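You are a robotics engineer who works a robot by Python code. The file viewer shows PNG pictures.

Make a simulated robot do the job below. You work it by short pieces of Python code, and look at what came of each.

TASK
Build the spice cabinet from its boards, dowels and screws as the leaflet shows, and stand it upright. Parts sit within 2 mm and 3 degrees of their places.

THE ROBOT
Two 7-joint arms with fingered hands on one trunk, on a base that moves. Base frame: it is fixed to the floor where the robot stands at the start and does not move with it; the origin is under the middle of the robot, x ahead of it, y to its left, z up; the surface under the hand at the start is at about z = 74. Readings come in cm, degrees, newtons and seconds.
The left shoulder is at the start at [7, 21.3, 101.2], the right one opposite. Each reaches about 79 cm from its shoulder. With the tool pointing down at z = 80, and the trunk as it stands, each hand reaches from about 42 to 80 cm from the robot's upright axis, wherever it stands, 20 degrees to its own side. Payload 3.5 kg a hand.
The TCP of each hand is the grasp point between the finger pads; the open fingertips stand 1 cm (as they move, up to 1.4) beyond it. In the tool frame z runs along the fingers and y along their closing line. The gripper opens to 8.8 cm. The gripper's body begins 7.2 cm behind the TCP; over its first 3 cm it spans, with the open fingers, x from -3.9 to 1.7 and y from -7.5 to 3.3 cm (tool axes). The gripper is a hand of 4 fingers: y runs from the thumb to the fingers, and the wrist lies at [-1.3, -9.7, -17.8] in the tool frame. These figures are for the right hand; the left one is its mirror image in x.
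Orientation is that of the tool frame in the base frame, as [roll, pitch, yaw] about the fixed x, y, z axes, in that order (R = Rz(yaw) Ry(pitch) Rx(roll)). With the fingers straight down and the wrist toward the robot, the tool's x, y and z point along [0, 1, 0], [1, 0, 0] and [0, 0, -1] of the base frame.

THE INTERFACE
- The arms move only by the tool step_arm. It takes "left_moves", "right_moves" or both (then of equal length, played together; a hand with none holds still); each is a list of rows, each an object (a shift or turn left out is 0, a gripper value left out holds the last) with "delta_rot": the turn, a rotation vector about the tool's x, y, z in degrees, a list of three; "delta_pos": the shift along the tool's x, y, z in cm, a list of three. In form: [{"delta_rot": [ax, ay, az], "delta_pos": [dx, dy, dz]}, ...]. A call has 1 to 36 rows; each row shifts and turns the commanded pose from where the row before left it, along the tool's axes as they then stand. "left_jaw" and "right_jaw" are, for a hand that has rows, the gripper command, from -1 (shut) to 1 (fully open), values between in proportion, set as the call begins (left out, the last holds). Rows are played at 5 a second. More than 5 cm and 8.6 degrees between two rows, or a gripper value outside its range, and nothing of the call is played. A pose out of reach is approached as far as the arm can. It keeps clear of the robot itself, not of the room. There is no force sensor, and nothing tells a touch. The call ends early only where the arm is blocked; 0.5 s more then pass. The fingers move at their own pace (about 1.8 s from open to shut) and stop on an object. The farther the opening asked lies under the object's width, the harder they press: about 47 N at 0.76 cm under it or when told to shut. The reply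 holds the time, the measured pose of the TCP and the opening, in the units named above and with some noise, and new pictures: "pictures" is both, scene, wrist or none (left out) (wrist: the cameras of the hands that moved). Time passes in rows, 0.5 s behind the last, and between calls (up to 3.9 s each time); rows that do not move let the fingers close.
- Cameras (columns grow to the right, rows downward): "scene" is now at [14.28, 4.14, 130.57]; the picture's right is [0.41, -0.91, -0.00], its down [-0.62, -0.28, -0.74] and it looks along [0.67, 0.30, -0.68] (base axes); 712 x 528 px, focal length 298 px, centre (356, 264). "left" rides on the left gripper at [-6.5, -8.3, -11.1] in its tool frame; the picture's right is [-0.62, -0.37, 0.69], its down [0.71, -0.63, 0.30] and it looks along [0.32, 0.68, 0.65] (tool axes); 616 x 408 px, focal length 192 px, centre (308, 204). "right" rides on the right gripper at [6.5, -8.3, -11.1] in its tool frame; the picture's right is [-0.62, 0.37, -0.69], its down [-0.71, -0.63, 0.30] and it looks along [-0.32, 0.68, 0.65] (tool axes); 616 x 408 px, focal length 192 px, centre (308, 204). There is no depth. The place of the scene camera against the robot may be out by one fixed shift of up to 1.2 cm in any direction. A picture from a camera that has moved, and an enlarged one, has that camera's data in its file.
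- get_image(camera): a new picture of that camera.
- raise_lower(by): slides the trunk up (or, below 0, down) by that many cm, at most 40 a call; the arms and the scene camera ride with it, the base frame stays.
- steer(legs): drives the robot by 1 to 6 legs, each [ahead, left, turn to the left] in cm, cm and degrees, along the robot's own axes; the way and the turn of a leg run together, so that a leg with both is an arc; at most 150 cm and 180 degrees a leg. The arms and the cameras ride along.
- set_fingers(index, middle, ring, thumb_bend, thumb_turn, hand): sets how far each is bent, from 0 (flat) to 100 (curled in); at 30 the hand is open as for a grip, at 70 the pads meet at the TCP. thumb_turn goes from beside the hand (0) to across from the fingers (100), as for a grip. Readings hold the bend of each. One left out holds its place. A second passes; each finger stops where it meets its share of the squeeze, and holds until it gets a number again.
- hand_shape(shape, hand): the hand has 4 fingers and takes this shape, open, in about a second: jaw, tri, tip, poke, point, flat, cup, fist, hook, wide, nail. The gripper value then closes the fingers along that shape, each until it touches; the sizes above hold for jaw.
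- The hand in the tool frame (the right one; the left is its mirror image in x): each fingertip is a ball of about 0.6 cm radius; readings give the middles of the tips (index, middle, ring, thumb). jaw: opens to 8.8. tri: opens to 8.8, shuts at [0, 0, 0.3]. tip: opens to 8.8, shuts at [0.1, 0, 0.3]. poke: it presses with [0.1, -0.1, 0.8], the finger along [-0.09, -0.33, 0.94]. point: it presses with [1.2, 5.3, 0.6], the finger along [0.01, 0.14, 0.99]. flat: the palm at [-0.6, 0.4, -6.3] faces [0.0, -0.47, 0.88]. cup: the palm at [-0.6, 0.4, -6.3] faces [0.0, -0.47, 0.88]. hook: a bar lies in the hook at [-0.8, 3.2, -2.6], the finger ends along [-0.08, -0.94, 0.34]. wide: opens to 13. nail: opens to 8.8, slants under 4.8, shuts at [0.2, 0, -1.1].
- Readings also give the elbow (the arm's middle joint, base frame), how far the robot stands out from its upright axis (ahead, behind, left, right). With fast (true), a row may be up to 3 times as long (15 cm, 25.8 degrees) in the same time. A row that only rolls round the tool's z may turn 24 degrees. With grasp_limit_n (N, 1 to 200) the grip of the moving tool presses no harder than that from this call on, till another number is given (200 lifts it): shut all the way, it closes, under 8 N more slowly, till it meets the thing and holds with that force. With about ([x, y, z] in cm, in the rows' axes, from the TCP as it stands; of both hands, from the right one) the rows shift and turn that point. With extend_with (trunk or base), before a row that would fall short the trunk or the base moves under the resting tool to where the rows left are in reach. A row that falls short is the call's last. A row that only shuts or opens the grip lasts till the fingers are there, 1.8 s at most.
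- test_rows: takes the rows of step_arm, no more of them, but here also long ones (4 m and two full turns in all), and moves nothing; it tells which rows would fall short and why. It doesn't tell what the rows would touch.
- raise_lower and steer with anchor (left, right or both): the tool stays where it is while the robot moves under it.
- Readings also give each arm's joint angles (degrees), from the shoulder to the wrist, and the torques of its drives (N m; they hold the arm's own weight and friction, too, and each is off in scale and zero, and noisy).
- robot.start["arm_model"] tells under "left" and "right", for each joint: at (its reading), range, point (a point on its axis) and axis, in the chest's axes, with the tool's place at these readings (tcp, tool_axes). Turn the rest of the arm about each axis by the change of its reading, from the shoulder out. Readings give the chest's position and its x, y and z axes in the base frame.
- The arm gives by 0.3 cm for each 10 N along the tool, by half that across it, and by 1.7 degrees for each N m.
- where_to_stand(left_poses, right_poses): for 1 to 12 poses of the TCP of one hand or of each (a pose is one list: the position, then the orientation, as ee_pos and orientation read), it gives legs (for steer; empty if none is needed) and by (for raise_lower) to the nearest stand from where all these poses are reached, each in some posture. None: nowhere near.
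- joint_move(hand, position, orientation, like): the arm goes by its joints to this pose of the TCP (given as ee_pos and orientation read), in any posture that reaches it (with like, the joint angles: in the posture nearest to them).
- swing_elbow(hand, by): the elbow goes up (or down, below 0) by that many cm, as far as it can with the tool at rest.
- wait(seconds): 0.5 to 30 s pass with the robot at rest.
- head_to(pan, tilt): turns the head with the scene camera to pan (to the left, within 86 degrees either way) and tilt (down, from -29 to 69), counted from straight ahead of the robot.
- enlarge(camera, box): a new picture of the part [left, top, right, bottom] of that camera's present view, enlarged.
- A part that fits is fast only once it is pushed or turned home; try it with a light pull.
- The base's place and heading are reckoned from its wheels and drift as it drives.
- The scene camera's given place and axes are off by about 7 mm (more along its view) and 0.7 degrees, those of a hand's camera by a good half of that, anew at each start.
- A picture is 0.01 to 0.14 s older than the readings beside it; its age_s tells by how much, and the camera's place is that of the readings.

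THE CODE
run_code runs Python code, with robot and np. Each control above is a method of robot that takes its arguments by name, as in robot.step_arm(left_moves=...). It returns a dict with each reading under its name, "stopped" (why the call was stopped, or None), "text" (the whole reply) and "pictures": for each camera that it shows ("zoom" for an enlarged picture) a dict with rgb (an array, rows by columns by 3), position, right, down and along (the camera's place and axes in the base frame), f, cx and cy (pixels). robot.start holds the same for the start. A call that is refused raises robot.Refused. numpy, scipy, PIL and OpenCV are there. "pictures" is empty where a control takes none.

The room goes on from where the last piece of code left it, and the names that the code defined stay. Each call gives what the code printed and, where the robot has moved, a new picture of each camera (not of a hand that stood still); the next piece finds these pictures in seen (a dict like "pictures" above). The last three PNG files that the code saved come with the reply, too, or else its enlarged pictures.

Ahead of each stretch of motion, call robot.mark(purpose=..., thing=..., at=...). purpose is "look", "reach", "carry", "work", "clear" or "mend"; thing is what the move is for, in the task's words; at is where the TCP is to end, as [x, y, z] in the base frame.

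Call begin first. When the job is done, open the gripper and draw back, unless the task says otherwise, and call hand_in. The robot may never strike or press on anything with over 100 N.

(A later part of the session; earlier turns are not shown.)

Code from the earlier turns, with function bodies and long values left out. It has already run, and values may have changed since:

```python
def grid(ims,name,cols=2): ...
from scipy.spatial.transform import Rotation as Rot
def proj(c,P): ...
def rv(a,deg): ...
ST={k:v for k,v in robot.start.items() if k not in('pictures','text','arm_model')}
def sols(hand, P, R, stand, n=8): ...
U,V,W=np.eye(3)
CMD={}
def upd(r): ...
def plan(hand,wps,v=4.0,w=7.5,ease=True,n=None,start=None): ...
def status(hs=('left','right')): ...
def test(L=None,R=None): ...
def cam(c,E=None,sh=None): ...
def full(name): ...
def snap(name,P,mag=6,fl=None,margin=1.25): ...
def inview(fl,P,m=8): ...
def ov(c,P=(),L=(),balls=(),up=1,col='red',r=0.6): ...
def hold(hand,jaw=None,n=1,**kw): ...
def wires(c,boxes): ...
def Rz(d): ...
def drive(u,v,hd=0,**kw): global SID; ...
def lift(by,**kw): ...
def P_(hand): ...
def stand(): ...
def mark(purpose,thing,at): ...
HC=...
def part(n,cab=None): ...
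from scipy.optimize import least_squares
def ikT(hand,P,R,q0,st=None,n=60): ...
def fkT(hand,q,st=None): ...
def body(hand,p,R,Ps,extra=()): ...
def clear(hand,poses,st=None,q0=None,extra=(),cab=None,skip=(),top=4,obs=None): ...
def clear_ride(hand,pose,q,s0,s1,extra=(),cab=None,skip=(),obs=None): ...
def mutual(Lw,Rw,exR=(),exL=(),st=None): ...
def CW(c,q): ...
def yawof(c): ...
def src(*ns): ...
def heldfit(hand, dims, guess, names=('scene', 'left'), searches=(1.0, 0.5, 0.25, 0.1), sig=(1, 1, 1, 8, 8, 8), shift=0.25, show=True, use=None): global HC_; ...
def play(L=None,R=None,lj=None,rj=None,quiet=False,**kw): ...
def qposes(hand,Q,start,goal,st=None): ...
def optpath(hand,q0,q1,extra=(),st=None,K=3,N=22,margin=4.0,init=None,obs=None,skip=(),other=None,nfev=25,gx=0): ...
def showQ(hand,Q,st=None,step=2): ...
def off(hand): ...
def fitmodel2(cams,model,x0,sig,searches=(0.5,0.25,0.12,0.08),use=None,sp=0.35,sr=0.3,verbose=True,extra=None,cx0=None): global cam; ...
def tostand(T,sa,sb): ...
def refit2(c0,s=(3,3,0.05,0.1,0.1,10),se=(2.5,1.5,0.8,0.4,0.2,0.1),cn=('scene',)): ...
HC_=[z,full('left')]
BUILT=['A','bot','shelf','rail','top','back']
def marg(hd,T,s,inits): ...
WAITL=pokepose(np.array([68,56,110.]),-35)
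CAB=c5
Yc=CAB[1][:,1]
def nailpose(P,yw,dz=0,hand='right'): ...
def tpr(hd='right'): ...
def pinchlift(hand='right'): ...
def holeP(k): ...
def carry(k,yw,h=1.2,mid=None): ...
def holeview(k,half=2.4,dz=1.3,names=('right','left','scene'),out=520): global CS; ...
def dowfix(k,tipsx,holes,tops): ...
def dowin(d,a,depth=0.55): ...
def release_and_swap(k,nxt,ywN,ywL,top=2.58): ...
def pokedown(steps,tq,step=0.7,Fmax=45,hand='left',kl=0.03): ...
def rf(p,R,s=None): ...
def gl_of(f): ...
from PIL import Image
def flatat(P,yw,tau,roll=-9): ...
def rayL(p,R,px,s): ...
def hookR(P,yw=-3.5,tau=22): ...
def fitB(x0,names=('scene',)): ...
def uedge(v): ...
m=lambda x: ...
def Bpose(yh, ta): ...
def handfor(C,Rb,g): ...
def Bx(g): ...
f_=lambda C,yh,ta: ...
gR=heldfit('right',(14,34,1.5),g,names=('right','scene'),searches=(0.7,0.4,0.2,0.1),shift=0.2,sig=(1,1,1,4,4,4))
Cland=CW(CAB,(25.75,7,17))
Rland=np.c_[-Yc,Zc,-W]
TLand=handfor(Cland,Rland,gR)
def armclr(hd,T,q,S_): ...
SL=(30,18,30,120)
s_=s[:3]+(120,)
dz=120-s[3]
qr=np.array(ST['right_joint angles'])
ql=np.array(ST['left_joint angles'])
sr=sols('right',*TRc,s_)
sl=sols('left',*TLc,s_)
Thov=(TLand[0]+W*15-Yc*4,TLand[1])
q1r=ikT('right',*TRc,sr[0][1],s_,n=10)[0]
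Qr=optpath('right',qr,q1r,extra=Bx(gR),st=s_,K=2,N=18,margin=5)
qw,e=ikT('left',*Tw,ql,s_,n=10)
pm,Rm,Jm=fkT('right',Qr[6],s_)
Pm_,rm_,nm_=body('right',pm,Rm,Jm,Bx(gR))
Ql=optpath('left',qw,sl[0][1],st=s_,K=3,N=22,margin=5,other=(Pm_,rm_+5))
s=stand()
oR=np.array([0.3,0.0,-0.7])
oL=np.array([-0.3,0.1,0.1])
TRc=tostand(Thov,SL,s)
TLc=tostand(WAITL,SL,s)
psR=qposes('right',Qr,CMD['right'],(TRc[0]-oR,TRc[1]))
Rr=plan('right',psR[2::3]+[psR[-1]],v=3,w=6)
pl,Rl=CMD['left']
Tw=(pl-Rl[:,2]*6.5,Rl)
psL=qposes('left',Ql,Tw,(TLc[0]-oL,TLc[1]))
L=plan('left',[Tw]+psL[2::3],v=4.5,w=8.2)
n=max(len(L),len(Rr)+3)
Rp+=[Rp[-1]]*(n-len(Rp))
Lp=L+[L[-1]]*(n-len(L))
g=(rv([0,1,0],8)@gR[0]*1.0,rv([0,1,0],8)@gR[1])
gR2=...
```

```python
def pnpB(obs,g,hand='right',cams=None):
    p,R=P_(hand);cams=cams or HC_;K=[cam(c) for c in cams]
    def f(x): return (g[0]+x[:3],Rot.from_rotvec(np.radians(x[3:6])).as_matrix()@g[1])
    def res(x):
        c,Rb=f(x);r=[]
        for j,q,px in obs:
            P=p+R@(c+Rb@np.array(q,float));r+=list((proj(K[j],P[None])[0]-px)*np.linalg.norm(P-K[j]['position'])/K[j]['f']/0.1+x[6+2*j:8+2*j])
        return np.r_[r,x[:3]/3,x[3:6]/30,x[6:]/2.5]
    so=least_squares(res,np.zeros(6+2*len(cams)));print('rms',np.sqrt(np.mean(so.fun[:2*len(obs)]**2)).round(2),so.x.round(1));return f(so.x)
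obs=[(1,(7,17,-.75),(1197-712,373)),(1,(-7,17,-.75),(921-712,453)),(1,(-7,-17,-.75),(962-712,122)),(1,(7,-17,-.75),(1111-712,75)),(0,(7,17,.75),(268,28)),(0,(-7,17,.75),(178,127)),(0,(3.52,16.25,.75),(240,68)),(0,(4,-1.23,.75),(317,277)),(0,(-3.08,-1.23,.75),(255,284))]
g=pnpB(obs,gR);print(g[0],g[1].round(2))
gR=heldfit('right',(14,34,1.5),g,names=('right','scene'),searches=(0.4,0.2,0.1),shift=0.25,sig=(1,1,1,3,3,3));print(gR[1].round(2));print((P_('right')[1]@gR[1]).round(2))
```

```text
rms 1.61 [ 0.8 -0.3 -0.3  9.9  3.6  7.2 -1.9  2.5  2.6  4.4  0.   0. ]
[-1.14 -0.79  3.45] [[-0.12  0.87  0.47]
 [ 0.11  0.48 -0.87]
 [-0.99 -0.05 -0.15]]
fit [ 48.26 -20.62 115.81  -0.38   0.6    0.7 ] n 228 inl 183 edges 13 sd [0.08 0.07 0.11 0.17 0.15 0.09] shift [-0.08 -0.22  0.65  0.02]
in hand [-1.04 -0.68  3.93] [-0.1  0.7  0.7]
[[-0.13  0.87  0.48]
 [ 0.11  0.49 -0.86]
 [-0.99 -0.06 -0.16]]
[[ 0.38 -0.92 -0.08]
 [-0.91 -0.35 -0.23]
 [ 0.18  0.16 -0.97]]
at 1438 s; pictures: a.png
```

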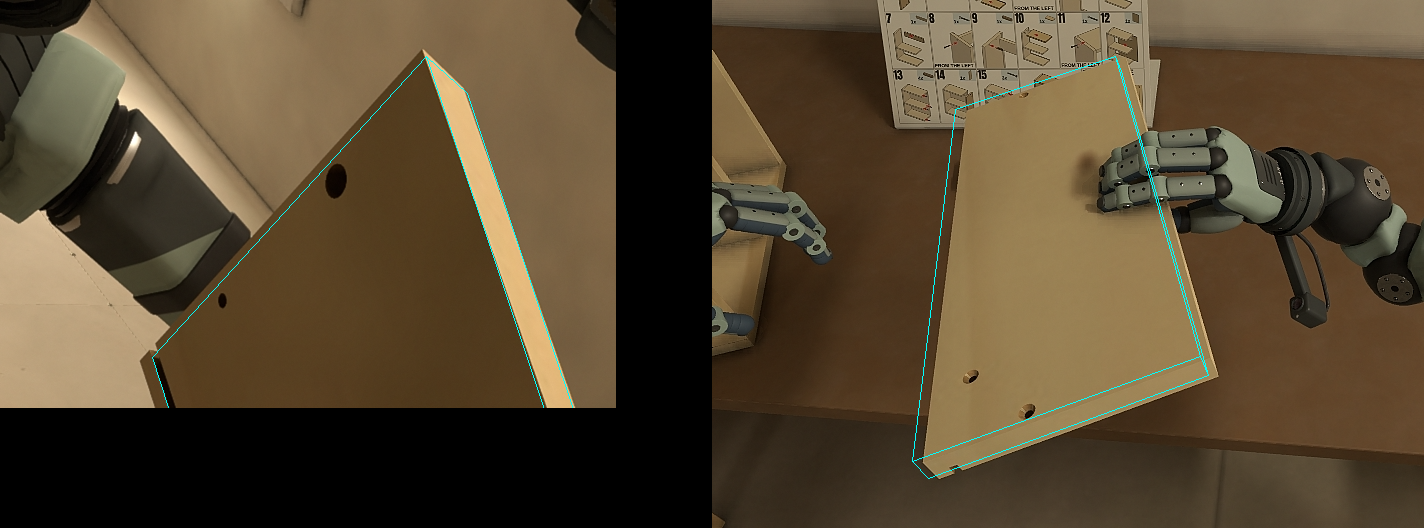

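```python
mark('mend','right side',P_('right')[0])
upd(robot.set_fingers(middle=65,ring=66,hand='right'));tpr('right')
def fitheld(g,se=(1.0,0.5,0.25,0.1),names=('right','scene')):
    g=heldfit('right',(14,34,1.5),g,names=names,searches=se,shift=0.25,sig=(1,1,1,5,5,5));M=g[1]
    print('roll %.1f twist %.1f pitch %.1f'%tuple(np.degrees([np.arctan2(M[1,1],M[0,1]),np.arcsin(-M[2,1]),np.arcsin(-M[2,2])])));return g
g1=fitheld((gR[0]+np.array([0,0.3,0]),rv([0,0,1],-7)@gR[1]),se=(1.6,1.0,0.5,0.25,0.1))
```

```text
1440.0 0.61 [[0.57, 1.81, 0.21], [-1.08, 1.95, 0.08], [-2.48, 1.79, 0.36], [-0.1, -0.24, -0.17]] [60.0, 59.0, 58.0, 69.0, 100.0]
fit [ 48.3  -21.19 115.53   3.81  -9.56   7.2 ] n 130 inl 90 edges 9 sd [0.15 0.11 0.15 0.38 0.32 0.12] shift [0.13 0.16 0.05 0.04]
in hand [-0.95 -0.99  3.42] [ -3.1   6.2 -10.5]
roll 12.0 twist 10.3 pitch 8.0
at 1440 s; pictures: scene, a.png
```

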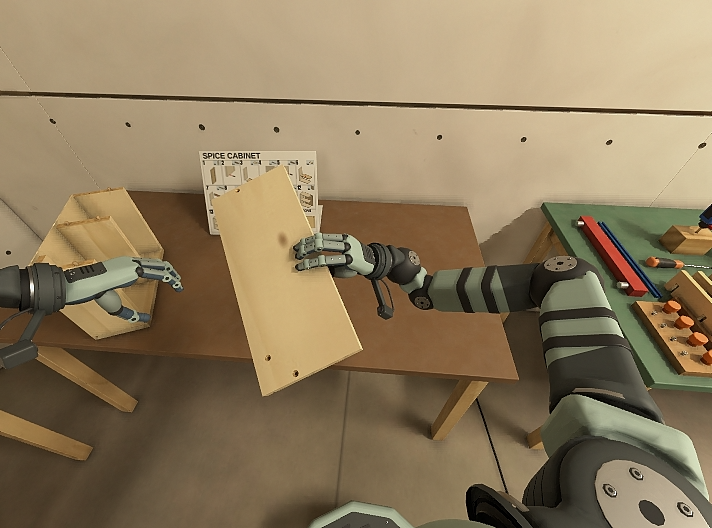

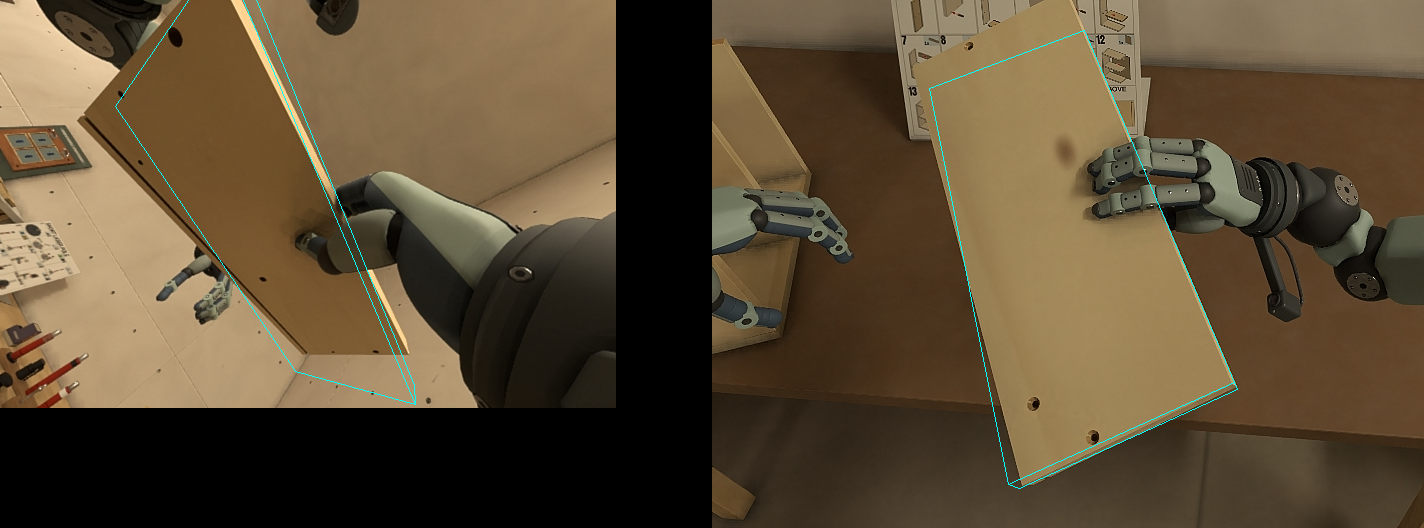

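```python
cS=full('scene');cR=full('right');HC_=[cR,cS]
grid([Image.fromarray(cR['rgb']),Image.fromarray(cS['rgb'])],'b.png',2)
obs=[(1,(7,17,-.75),(362,346)),(1,(-7,17,-.75),(263,393)),(1,(-7,-17,-.75),(212,196)),(1,(7,-17,-.75),(281,165)),(0,(-7,17,.75),(78,120)),(0,(3.52,16.25,.75),(175,37)),(0,(7,-17,.75),(405,355)),(0,(-3.08,-1.23,.75),(263,279)),(0,(3.52,-16.25,.75),(375,352))]
g=pnpB(obs,g1,cams=HC_);g1=fitheld(g,se=(0.5,0.25,0.1))
```

```text
rms 2.06 [-0.5  0.9  0.5  5.   2.1 -9.8 -2.9  1.6  2.9 -3.8]
fit [ 48.03 -20.79 116.53   0.81   0.51   0.36] n 342 inl 218 edges 14 sd [0.07 0.07 0.06 0.23 0.09 0.08] shift [-0.05  0.16  0.24 -0.26]
in hand [-1.18  0.01  3.85] [-1.   0.   0.2]
roll 3.2 twist 11.8 pitch 12.2
at 1440 s; pictures: b.png, a.png
```

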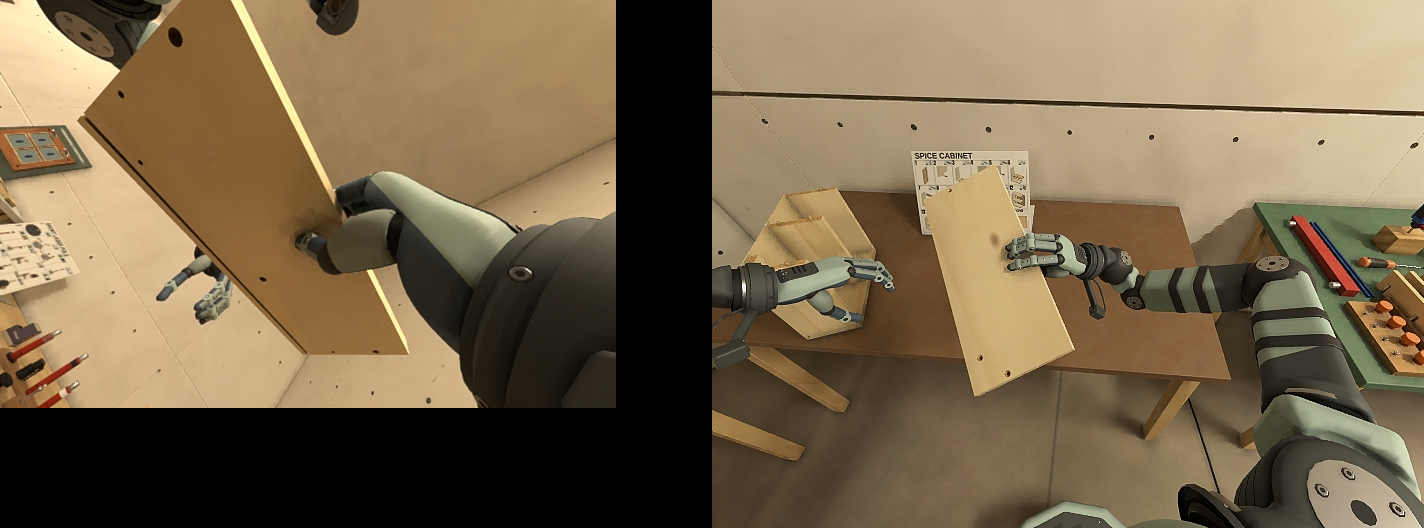

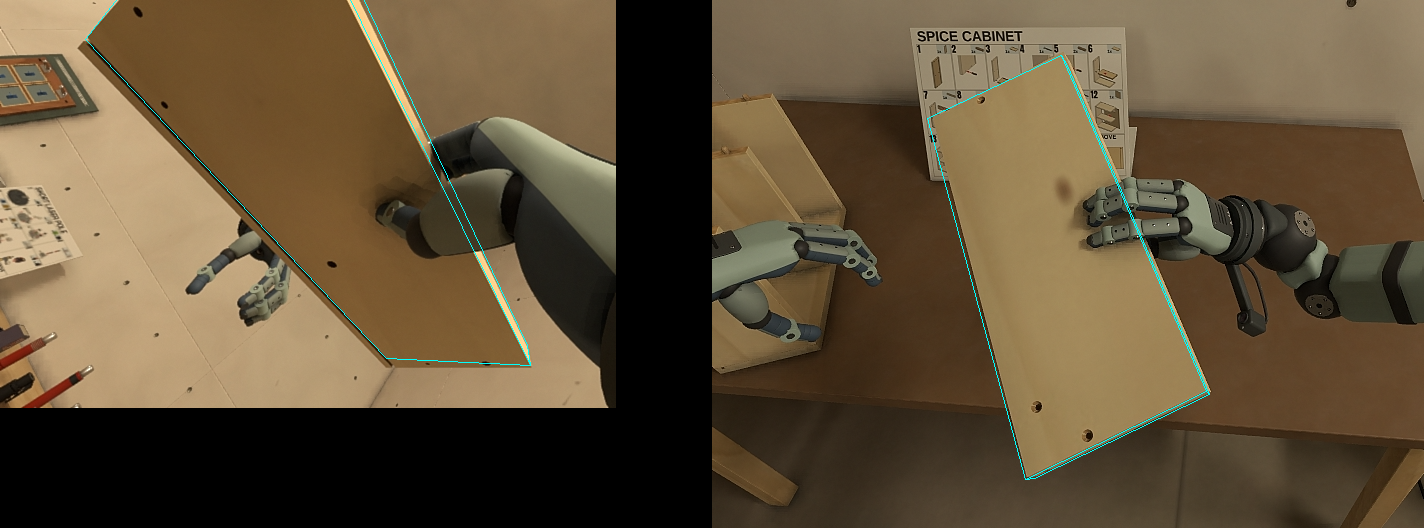

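```python
gR=g1;TLand=handfor(Cland,Rland,gR);print(TLand[0],TLand[0]+TLand[1]@[-1.3,-9.7,-17.8],'cam',TLand[0]+TLand[1]@[6.5,-8.3,-11.1])
for S_ in [(30,18,30,120),(30,18,30,112),(32,22,30,116),(32,22,40,116),(32,26,25,116),(34,16,40,112)]:
    r=sols('right',*TLand,S_,n=5)
    print(S_,[(m_,q_.astype(int).tolist(),e_.tolist(),armclr('right',TLand,q_,S_)) for m_,q_,e_ in r[:2]])
```

```text
[ 71.7   37.61 100.58] [76.23 22.87 87.36] cam [67.29 27.41 90.05]
(30, 18, 30, 120) [(22, [29, 26, 110, 72, -62, -63, -93], [64.0, 1.0, 96.0], np.float64(7.0))]
(30, 18, 30, 112) [(22, [42, 37, 97, 91, -62, -46, -98], [69.0, -2.0, 93.0], np.float64(4.0))]
(32, 22, 30, 116) [(21, [32, 40, 101, 92, -63, -53, -99], [69.0, -1.0, 96.0], np.float64(5.0))]
(32, 22, 40, 116) [(16, [22, 51, 108, 99, -68, -53, -101], [71.0, -1.0, 97.0], np.float64(5.0))]
(32, 26, 25, 116) [(22, [32, 40, 102, 92, -62, -57, -96], [66.0, -0.0, 96.0], np.float64(6.0))]
(34, 16, 40, 112) [(19, [37, 47, 96, 104, -65, -41, -110], [76.0, -2.0, 94.0], np.float64(3.0))]
at 1440 s; pictures: none, as the robot has not moved
```

```python
s=stand();SL=(31,20,28,s[3]);Thov=(TLand[0]+W*20-Yc*3,TLand[1]);TRc=tostand(Thov,SL,s);oR=off('right')
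Rr=plan('right',[(TRc[0]-oR,TRc[1])],v=3,w=5);print(len(Rr),TRc[0]);mutual([CMD['left']],Rr,exR=Bx(gR))
mark('carry','right side',Thov[0])
if test(R=Rr):
    play(R=Rr);tpr('right')
    clear_ride('right',P_('right'),np.array(ST['right_joint angles']),s,SL,extra=Bx(gR));clear_ride('left',P_('left'),np.array(ST['left_joint angles']),s,SL,extra=[([0,-3.3,0.3],0.8,'th')])
    g2=fitheld(gR,se=(0.8,0.5,0.25,0.1));print(tostand(P_('left'),s,SL)[0])
```

```text
7 [ 46.32 -24.46 120.58]
mutual (8.4, 'hand', 'B', 0)
test: every row is in reach
right at [ 46.27 -24.43 120.54] dev [ 0.36  0.37 -0.67] rot [-0.3  0.5 -0.2] open 0.62 q [72, 51, 72, 113, -71, -27, -95]
1441.9 0.62 [[0.53, 1.71, 0.3], [-1.08, 1.95, 0.08], [-2.48, 1.79, 0.36], [-0.1, -0.24, -0.17]] [60.0, 59.0, 58.0, 69.0, 100.0]
right ride [(8.3, 'drv', 'wrist', 7), (8.4, 'blue', 'wrist', 6), (10.5, 'top', 'cam', 13), (11.9, 'shelf', 'palm2', 13)]
left ride [(7.7, 'back', 'th', 10), (8.1, 'rail', 'th', 9), (8.1, 'top', 'th', 8), (10.2, 'shelf', 'tcp', 11)]
fit [ 46.48 -20.71 120.96  -0.16   0.93  -1.2 ] n 294 inl 234 edges 13 sd [0.05 0.1  0.05 0.29 0.08 0.14] shift [-0.02 -0.15  0.06 -0.65]
in hand [-0.94 -0.34  3.61] [-0.  -1.4  0.7]
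roll 3.9 twist 10.4 pitch 12.1
[ 69.92  57.21 110.94]
at 1442 s; pictures: scene, right, a.png
```

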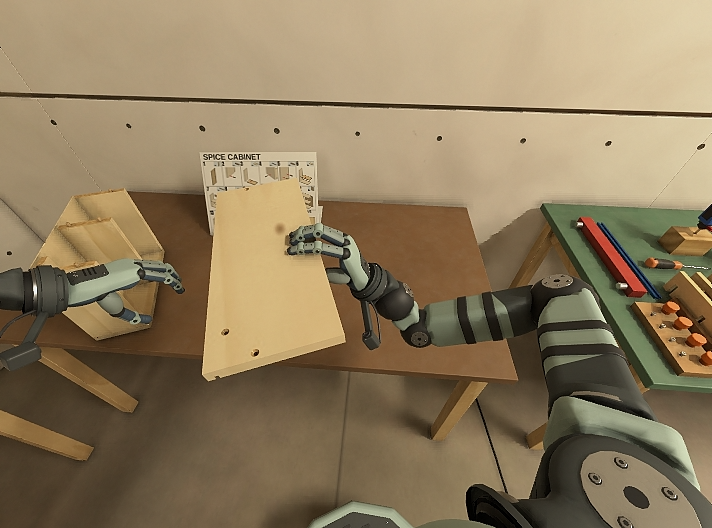

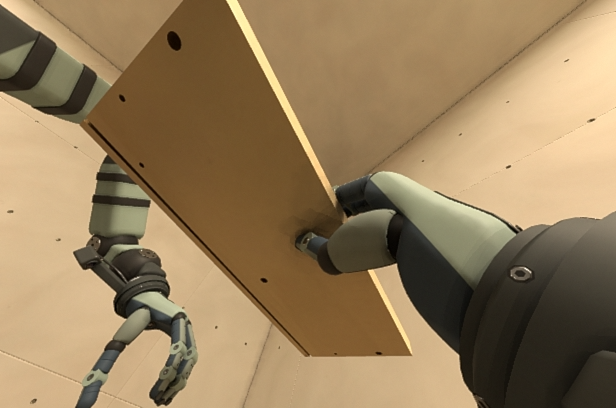

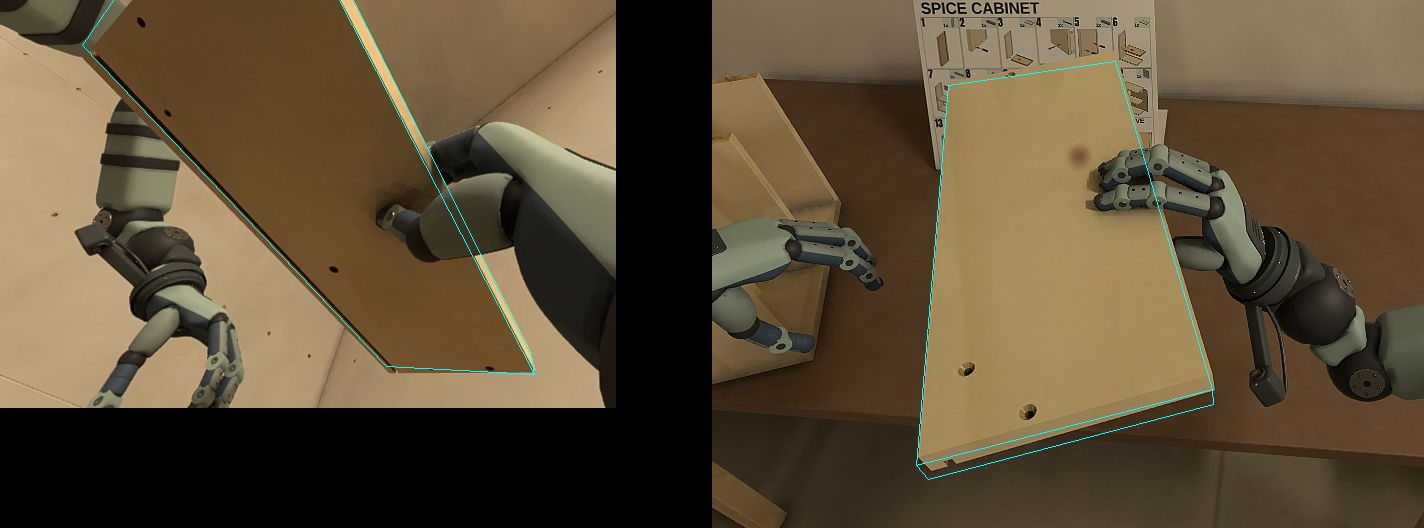

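```python
drive(*SL[:3]);upd(robot.hand_shape(shape='poke',hand='left'));status();tpr('right')
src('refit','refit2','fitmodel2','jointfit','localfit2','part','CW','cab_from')
```

```text
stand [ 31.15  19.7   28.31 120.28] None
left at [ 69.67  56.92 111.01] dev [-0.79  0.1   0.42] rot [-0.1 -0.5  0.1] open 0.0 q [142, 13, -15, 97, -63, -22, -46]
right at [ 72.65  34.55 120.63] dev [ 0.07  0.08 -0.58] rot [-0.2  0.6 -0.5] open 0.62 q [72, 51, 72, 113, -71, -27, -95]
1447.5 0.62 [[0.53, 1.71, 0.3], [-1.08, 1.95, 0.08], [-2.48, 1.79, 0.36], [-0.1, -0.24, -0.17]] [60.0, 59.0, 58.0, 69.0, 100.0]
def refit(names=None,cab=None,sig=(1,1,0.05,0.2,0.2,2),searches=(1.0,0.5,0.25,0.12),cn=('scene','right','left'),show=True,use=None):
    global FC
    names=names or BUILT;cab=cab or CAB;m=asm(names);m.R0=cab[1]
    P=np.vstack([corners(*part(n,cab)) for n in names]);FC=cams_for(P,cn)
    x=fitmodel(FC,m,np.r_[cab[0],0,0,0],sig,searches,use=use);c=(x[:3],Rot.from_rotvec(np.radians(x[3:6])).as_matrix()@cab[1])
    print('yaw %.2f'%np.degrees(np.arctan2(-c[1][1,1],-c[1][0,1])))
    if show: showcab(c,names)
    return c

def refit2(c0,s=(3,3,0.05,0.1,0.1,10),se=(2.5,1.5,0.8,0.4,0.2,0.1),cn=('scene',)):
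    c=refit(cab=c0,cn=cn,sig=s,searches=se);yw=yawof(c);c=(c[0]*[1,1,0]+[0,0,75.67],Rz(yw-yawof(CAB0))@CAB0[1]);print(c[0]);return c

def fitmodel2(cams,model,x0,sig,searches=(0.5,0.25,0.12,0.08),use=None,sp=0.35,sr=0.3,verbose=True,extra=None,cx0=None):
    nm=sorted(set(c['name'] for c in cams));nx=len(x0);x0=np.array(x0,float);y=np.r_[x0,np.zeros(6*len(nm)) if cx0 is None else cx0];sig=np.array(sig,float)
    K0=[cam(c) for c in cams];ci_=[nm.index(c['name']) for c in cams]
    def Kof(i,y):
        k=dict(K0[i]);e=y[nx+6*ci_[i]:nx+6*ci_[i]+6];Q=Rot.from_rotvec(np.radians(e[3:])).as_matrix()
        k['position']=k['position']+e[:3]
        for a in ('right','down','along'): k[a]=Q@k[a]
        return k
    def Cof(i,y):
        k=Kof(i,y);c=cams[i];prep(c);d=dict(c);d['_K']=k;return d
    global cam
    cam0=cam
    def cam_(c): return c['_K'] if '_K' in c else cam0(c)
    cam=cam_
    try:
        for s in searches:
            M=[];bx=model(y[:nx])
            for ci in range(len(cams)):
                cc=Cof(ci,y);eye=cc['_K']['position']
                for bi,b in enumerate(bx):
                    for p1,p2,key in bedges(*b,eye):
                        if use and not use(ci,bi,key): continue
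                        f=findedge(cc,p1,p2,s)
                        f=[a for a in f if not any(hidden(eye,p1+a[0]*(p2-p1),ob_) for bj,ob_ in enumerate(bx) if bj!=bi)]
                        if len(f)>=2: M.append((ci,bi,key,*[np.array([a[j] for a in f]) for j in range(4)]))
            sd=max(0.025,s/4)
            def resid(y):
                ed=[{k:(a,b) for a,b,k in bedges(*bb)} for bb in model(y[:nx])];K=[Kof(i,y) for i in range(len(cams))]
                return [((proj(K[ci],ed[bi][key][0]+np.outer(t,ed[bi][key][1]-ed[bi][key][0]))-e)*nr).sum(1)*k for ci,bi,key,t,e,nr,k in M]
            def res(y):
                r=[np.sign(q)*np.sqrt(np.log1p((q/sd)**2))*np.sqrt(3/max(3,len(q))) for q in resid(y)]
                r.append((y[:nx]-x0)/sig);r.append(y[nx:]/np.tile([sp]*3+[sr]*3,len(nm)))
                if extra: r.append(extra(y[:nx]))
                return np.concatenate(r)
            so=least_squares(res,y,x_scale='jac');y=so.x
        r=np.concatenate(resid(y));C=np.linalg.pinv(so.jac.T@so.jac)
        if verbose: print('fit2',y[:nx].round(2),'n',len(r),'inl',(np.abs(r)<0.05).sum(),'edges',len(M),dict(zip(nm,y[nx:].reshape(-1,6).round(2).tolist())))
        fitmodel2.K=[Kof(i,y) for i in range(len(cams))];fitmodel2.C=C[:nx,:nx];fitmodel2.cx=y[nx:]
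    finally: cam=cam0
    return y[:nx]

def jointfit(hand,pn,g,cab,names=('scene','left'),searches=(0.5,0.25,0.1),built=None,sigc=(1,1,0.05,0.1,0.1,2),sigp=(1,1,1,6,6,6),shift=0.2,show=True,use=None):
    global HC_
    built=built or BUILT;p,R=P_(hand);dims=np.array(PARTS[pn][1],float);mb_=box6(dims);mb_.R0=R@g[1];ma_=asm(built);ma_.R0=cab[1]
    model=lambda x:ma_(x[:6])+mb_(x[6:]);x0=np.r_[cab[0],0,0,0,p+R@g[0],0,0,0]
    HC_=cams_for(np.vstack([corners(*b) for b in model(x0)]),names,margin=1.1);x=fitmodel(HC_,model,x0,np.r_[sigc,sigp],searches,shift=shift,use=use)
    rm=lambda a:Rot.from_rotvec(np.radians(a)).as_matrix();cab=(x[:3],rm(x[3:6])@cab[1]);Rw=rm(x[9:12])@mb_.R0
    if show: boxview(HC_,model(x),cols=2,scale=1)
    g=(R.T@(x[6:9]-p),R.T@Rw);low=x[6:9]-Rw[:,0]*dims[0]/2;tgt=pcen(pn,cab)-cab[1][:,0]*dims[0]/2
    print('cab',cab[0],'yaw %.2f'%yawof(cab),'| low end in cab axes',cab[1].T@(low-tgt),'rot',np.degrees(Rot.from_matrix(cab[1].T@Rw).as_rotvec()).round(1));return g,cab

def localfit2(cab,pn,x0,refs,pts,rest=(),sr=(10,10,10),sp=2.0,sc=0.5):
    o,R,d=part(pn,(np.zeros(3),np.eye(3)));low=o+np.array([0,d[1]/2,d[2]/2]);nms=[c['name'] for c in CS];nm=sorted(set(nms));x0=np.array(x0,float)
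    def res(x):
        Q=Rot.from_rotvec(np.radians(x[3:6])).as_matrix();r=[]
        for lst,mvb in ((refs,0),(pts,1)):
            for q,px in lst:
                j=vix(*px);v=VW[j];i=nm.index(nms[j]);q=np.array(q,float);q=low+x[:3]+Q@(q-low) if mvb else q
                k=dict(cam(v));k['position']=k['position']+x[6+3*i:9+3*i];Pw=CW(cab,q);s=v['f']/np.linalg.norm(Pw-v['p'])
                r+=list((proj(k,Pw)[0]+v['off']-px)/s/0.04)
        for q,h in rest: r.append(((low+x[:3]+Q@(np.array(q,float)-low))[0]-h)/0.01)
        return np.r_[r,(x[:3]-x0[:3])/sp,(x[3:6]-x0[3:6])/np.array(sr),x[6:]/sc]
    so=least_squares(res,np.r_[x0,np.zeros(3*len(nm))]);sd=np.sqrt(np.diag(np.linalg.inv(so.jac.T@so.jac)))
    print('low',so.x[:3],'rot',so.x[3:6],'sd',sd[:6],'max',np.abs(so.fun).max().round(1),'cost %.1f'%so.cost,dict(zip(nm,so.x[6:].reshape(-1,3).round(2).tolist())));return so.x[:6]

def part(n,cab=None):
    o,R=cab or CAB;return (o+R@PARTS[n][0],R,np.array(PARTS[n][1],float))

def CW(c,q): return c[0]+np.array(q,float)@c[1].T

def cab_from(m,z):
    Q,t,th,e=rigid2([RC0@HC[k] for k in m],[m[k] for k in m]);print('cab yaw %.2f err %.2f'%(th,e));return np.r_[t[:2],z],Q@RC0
at 1448 s; pictures: scene, right, left
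```

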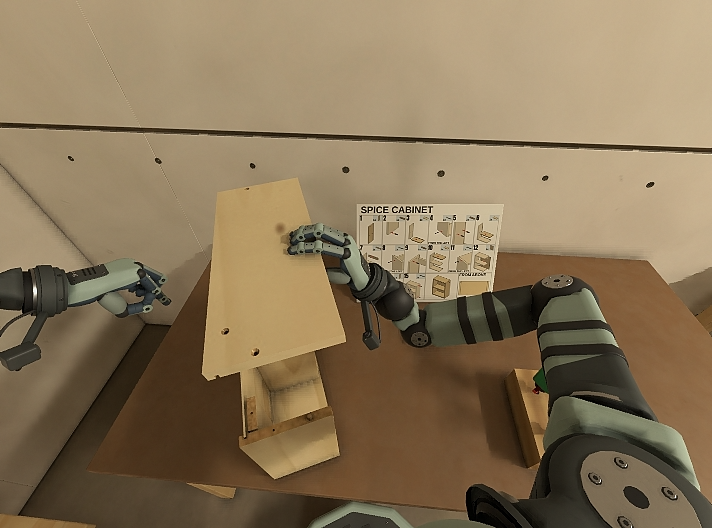

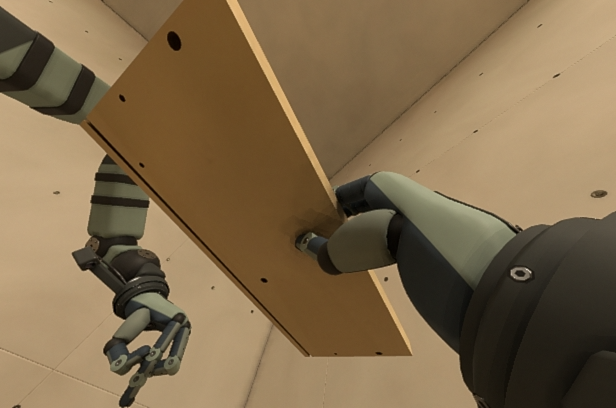

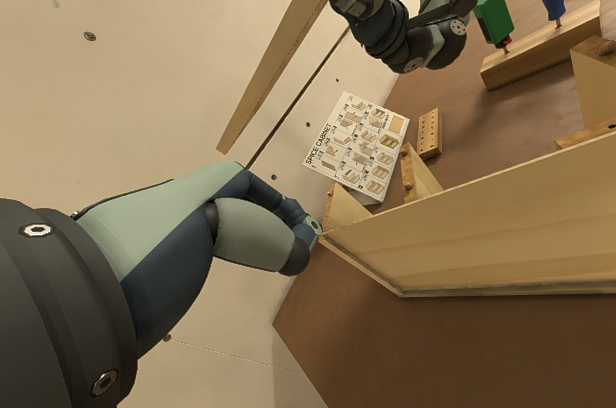

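```python
c0=CAB;c1=refit2(c0,cn=('scene','left'));print(c1[0]-c0[0],yawof(c1)-yawof(c0))
```

```text
fit [89.89 42.43 75.66  0.06  0.06  1.7 ] n 590 inl 312 edges 40 sd [0.01 0.02 0.02 0.04 0.03 0.04] shift 
yaw -64.42
[89.89 42.43 75.67]
[-0.57  0.41  0.  ] 1.7023830851975816
at 1448 s; pictures: a.png
```

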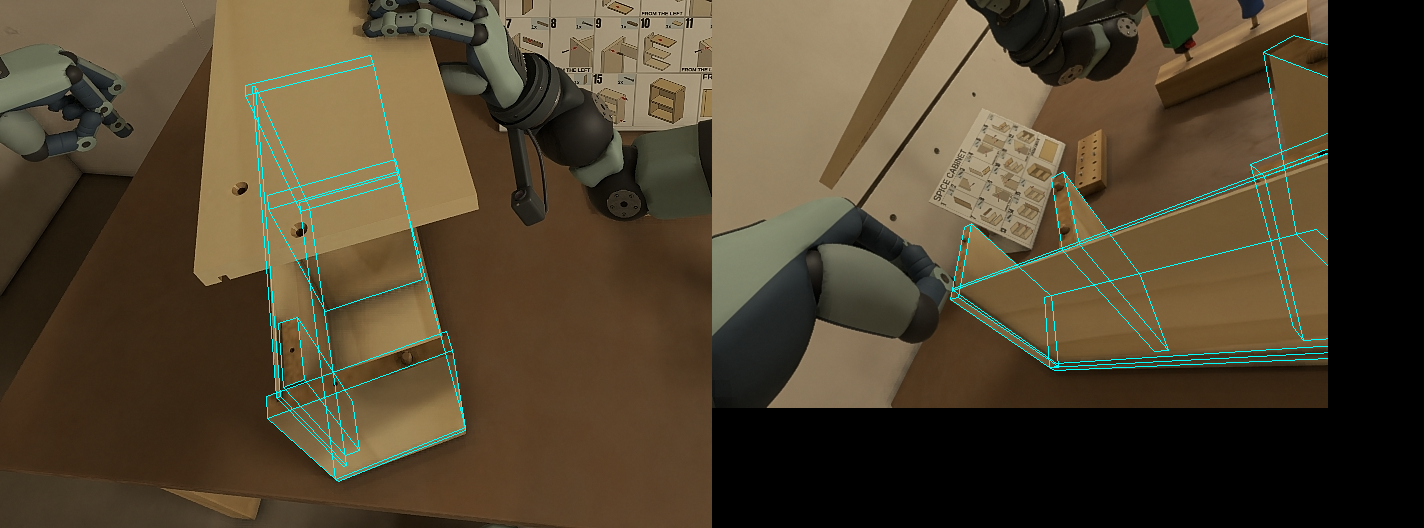

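```python
CAB=c1;Yc=CAB[1][:,1];Zc=CAB[1][:,2];gR=(0.5*(gR[0]+g2[0]),g2[1])
Cland=CW(CAB,(25.75,7,17));Rland=np.c_[-Yc,Zc,-W];TLand=handfor(Cland,Rland,gR);oR=off('right');dR=CMD['right'][1]@P_('right')[1].T
T6=(TLand[0]+W*6-oR,dR@TLand[1]);Rr=plan('right',[T6],v=2.5,w=4);clear('right',Rr,extra=Bx(gR));mutual([CMD['left']],Rr,exR=Bx(gR))
mark('carry','right side',TLand[0])
if test(R=Rr+[(TLand[0]-oR,T6[1])]):
    play(R=Rr);tpr('right');J=fkT('right',np.array(ST['right_joint angles']))[2];print('elbow',J[3].round(1),'wrist',J[5].round(1))
```

```text
right ikerr 0.0 [(1.8, 'shelf', 'palm', 7), (4.7, 'drv', 'elbow', 5), (5.1, 'top', 'cam', 7), (5.7, 'back', 'B', 7)] q [38, 36, 100, 90, -60, -53, -97]
mutual (5.9, 'hand', 'B', 4)
test: every row is in reach
right at [ 71.17  37.55 106.69] dev [-0.21  0.06 -0.65] rot [-0.2  0.5 -0.3] open 0.62 q [44, 36, 90, 87, -70, -50, -92]
1450.1 0.62 [[0.53, 1.71, 0.3], [-1.08, 1.95, 0.08], [-2.48, 1.79, 0.36], [-0.1, -0.24, -0.17]] [60.0, 59.0, 58.0, 69.0, 100.0]
elbow [ 70.1  -0.3 101.8] wrist [76.9 23.2 93.9]
at 1450 s; pictures: scene, right
```

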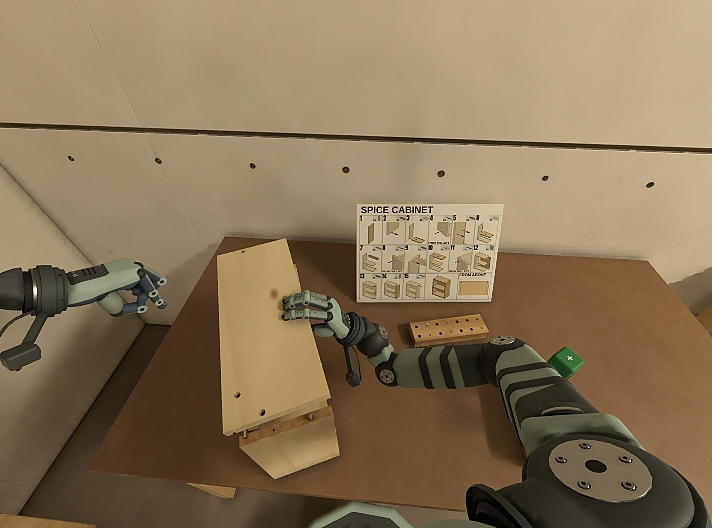

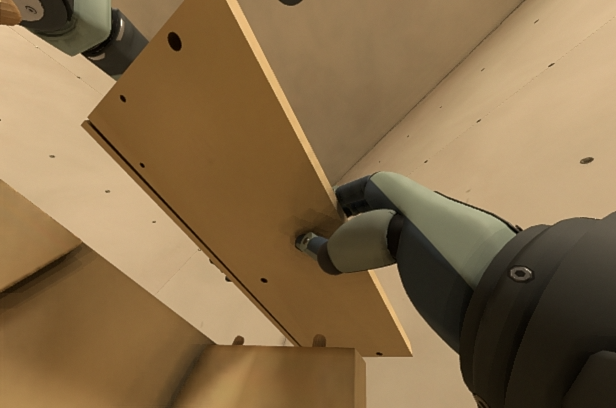

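```python
BL0=np.array([25.75,7,17.])
def modelB(x):
    Q=Rot.from_rotvec(np.radians(x[3:6])).as_matrix();Rw=CAB[1]@Q;d=np.array([1.5,14,34.])
    return [part(n,CAB) for n in BUILT]+[(CW(CAB,BL0+x[:3])-Rw@d/2,Rw,d)]
DOWS={k:np.array([25,HC['A_'+k][1],HC['A_'+k][2]]) for k in ('dB','d1','d2','dT')}
def holeerr(x):
    Q=Rot.from_rotvec(np.radians(x[3:6])).as_matrix()
    return {k:(BL0+x[:3]+Q@(q-BL0)-q).round(2).tolist() for k,q in DOWS.items()}
def xfromhand(g=None):
    g=g or gR;p,R=P_('right');C=p+R@g[0];Rb=R@g[1];Rw=np.c_[-Rb[:,2],-Rb[:,0],Rb[:,1]]
    return np.r_[CAB[1].T@(C-CAB[0])-BL0,np.degrees(Rot.from_matrix(CAB[1].T@Rw).as_rotvec())]
def landcams(names=('scene','left','right')):
    out=[]
    for n in names:
        fl=full(n)
        for Z0,Z1 in ((-1,17),(17,35)):
            P=[CW(CAB,(X,Y,Z)) for X in (20,30) for Y in (-1,7,15) for Z in (Z0,(Z0+Z1)/2,Z1)];Q_=[p for p in P if inview(fl,p,0)]
            if len(Q_)>=2: c=snap(n,np.array(Q_),fl=fl,margin=1.1);c['name']=n;out.append(c)
        fl['name']=n;out.append(fl)
    return out
def showland(cs,x,idx=None,name='a.png'):
    ims=[]
    for i,c in enumerate(cs):
        if idx is not None and i not in idx: continue
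        global cam
        cam0=cam;K=fitmodel2.K[i];cam=lambda c_:K
        try: ims.append(ov(c,L=wires(c,modelB(x))).resize((616,int(616*c['rgb'].shape[0]/c['rgb'].shape[1]))))
        finally: cam=cam0
    grid(ims,name,3)
x0=xfromhand();print(x0);cs=landcams();print([c['name'] for c in cs])
xL=fitmodel2(cs,modelB,x0,(1,1,1,3,3,3),(0.8,0.5,0.3,0.15,0.08),sp=0.6,sr=0.5);print(holeerr(xL));showland(cs,xL)
```

```text
[ 5.92  0.11  0.27  0.15 -0.1   0.05]
['scene', 'scene', 'scene', 'left', 'left', 'left', 'right', 'right', 'right']
fit2 [6.19 0.34 0.   1.31 0.2  2.61] n 2298 inl 1777 edges 129 {'left': [-0.61, -0.79, -0.04, 0.2, -0.34, 1.46], 'right': [0.1, -0.01, 0.49, 0.1, 0.43, 1.37], 'scene': [0.31, -0.06, -0.13, -0.17, -0.07, 1.33]}
{'dB': [6.29, 0.68, -0.07], 'd1': [6.37, 0.34, -0.09], 'd2': [6.05, 0.33, 0.07], 'dT': [6.41, -0.06, -0.08]}
at 1450 s; pictures: a.png
```

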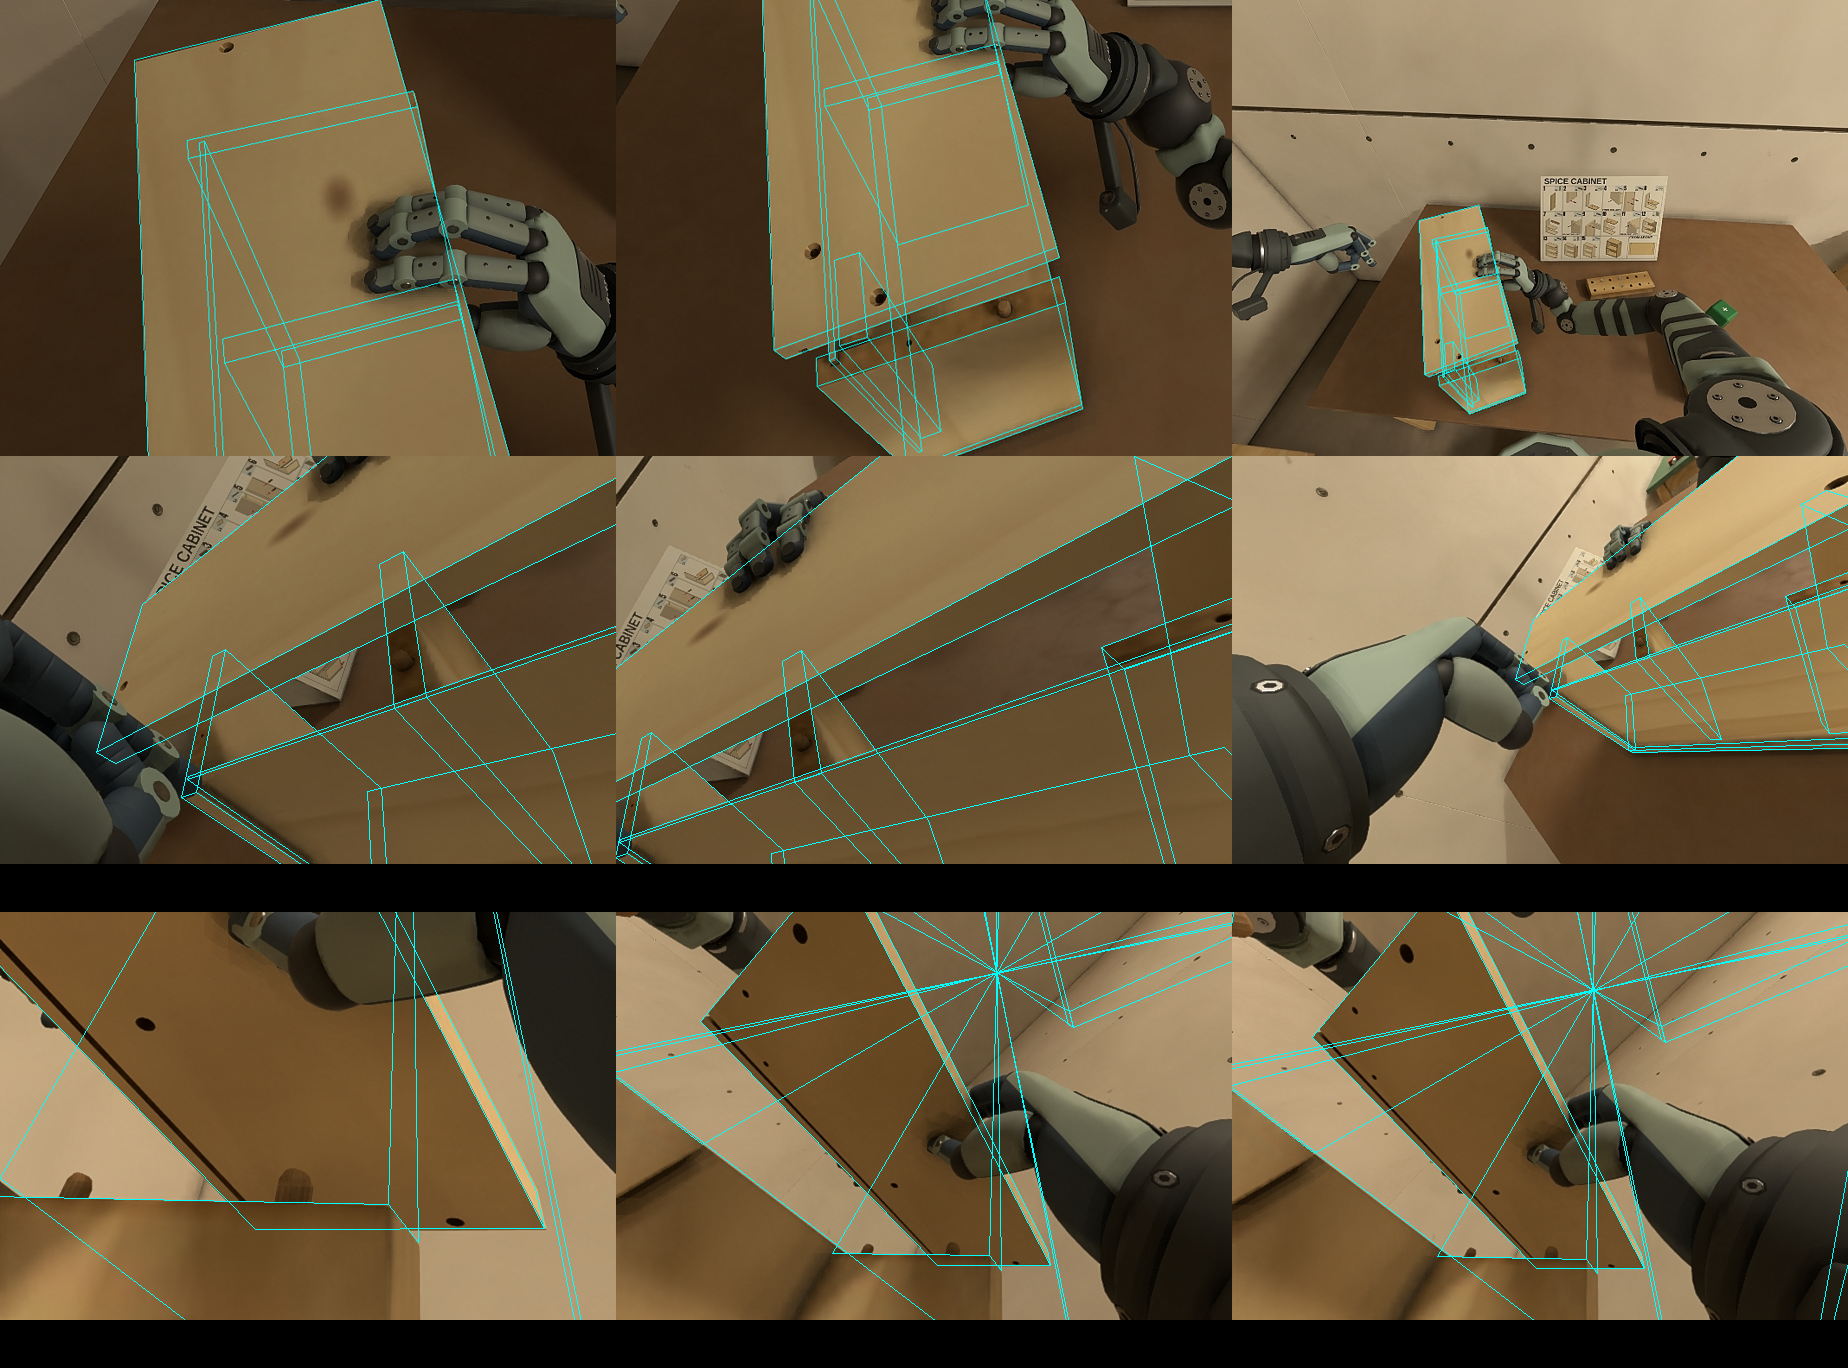

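```python
def recab(cs,which='right'):
    global CAB,Yc,Zc
    nm=sorted(set(c['name'] for c in cs));e=fitmodel2.cx.reshape(-1,6)[nm.index(which)];p=cam([c for c in cs if c['name']==which][0])['position']
    Q=Rz(e[5]);o=Q.T@(CAB[0]-p-e[:3])+p;o[2]=CAB[0][2];CAB=(o,Q.T@CAB[1]);Yc=CAB[1][:,1];Zc=CAB[1][:,2];print('CAB',CAB[0],yawof(CAB))
def movB(x,xt):
    # hand command that takes the board from offset x to offset xt
    p,R=CMD['right'];pm=P_('right')[0];rm_=lambda a:Rot.from_rotvec(np.radians(a)).as_matrix()
    Q=CAB[1]@rm_(xt[3:])@rm_(x[3:]).T@CAB[1].T;C=pm+P_('right')[1]@gR[0]
    Cn=C+CAB[1]@(np.array(xt[:3])-x[:3]);return (Cn+Q@(pm-C)+(p-pm),Q@R)
recab(cs)
T_=movB(xL,np.array([1.7,0,0,0,0,0.]));play(R=plan('right',[T_],v=1.5,w=3));tpr('right')
hold('right',n=2,quiet=True)
cs=landcams();xL=fitmodel2(cs,modelB,np.array([1.7,0,0,0,0,0.]),(1,1,1,3,3,3),(0.6,0.35,0.2,0.12,0.08),sp=0.6,sr=0.5);print(holeerr(xL));showland(cs,xL,idx=(0,1,3,4,6,7))
```

```text
CAB [90.15 41.9  75.67] -65.78772461370167
right at [ 71.41  37.27 102.02] dev [-0.01  0.06 -0.67] rot [-0.5  0.5 -0.5] open 0.62 q [31, 28, 105, 76, -70, -62, -89]
1451.5 0.62 [[0.53, 1.71, 0.3], [-1.08, 1.95, 0.08], [-2.48, 1.79, 0.36], [-0.1, -0.24, -0.17]] [60.0, 59.0, 58.0, 69.0, 100.0]
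fit2 [ 1.56 -0.03 -0.1  -0.36 -0.35  0.76] n 1947 inl 1510 edges 95 {'left': [-0.26, -0.3, -0.27, -0.07, -0.85, 0.09], 'right': [-0.15, 0.06, 0.28, -0.0, -0.31, 0.02], 'scene': [-0.31, 0.45, -0.51, -0.06, -0.59, -0.03]}
{'dB': [1.7, -0.14, -0.08], 'd1': [1.62, -0.05, -0.08], 'd2': [1.52, -0.05, -0.12], 'dT': [1.5, 0.06, -0.08]}
at 1452 s; pictures: scene, right, a.png
```

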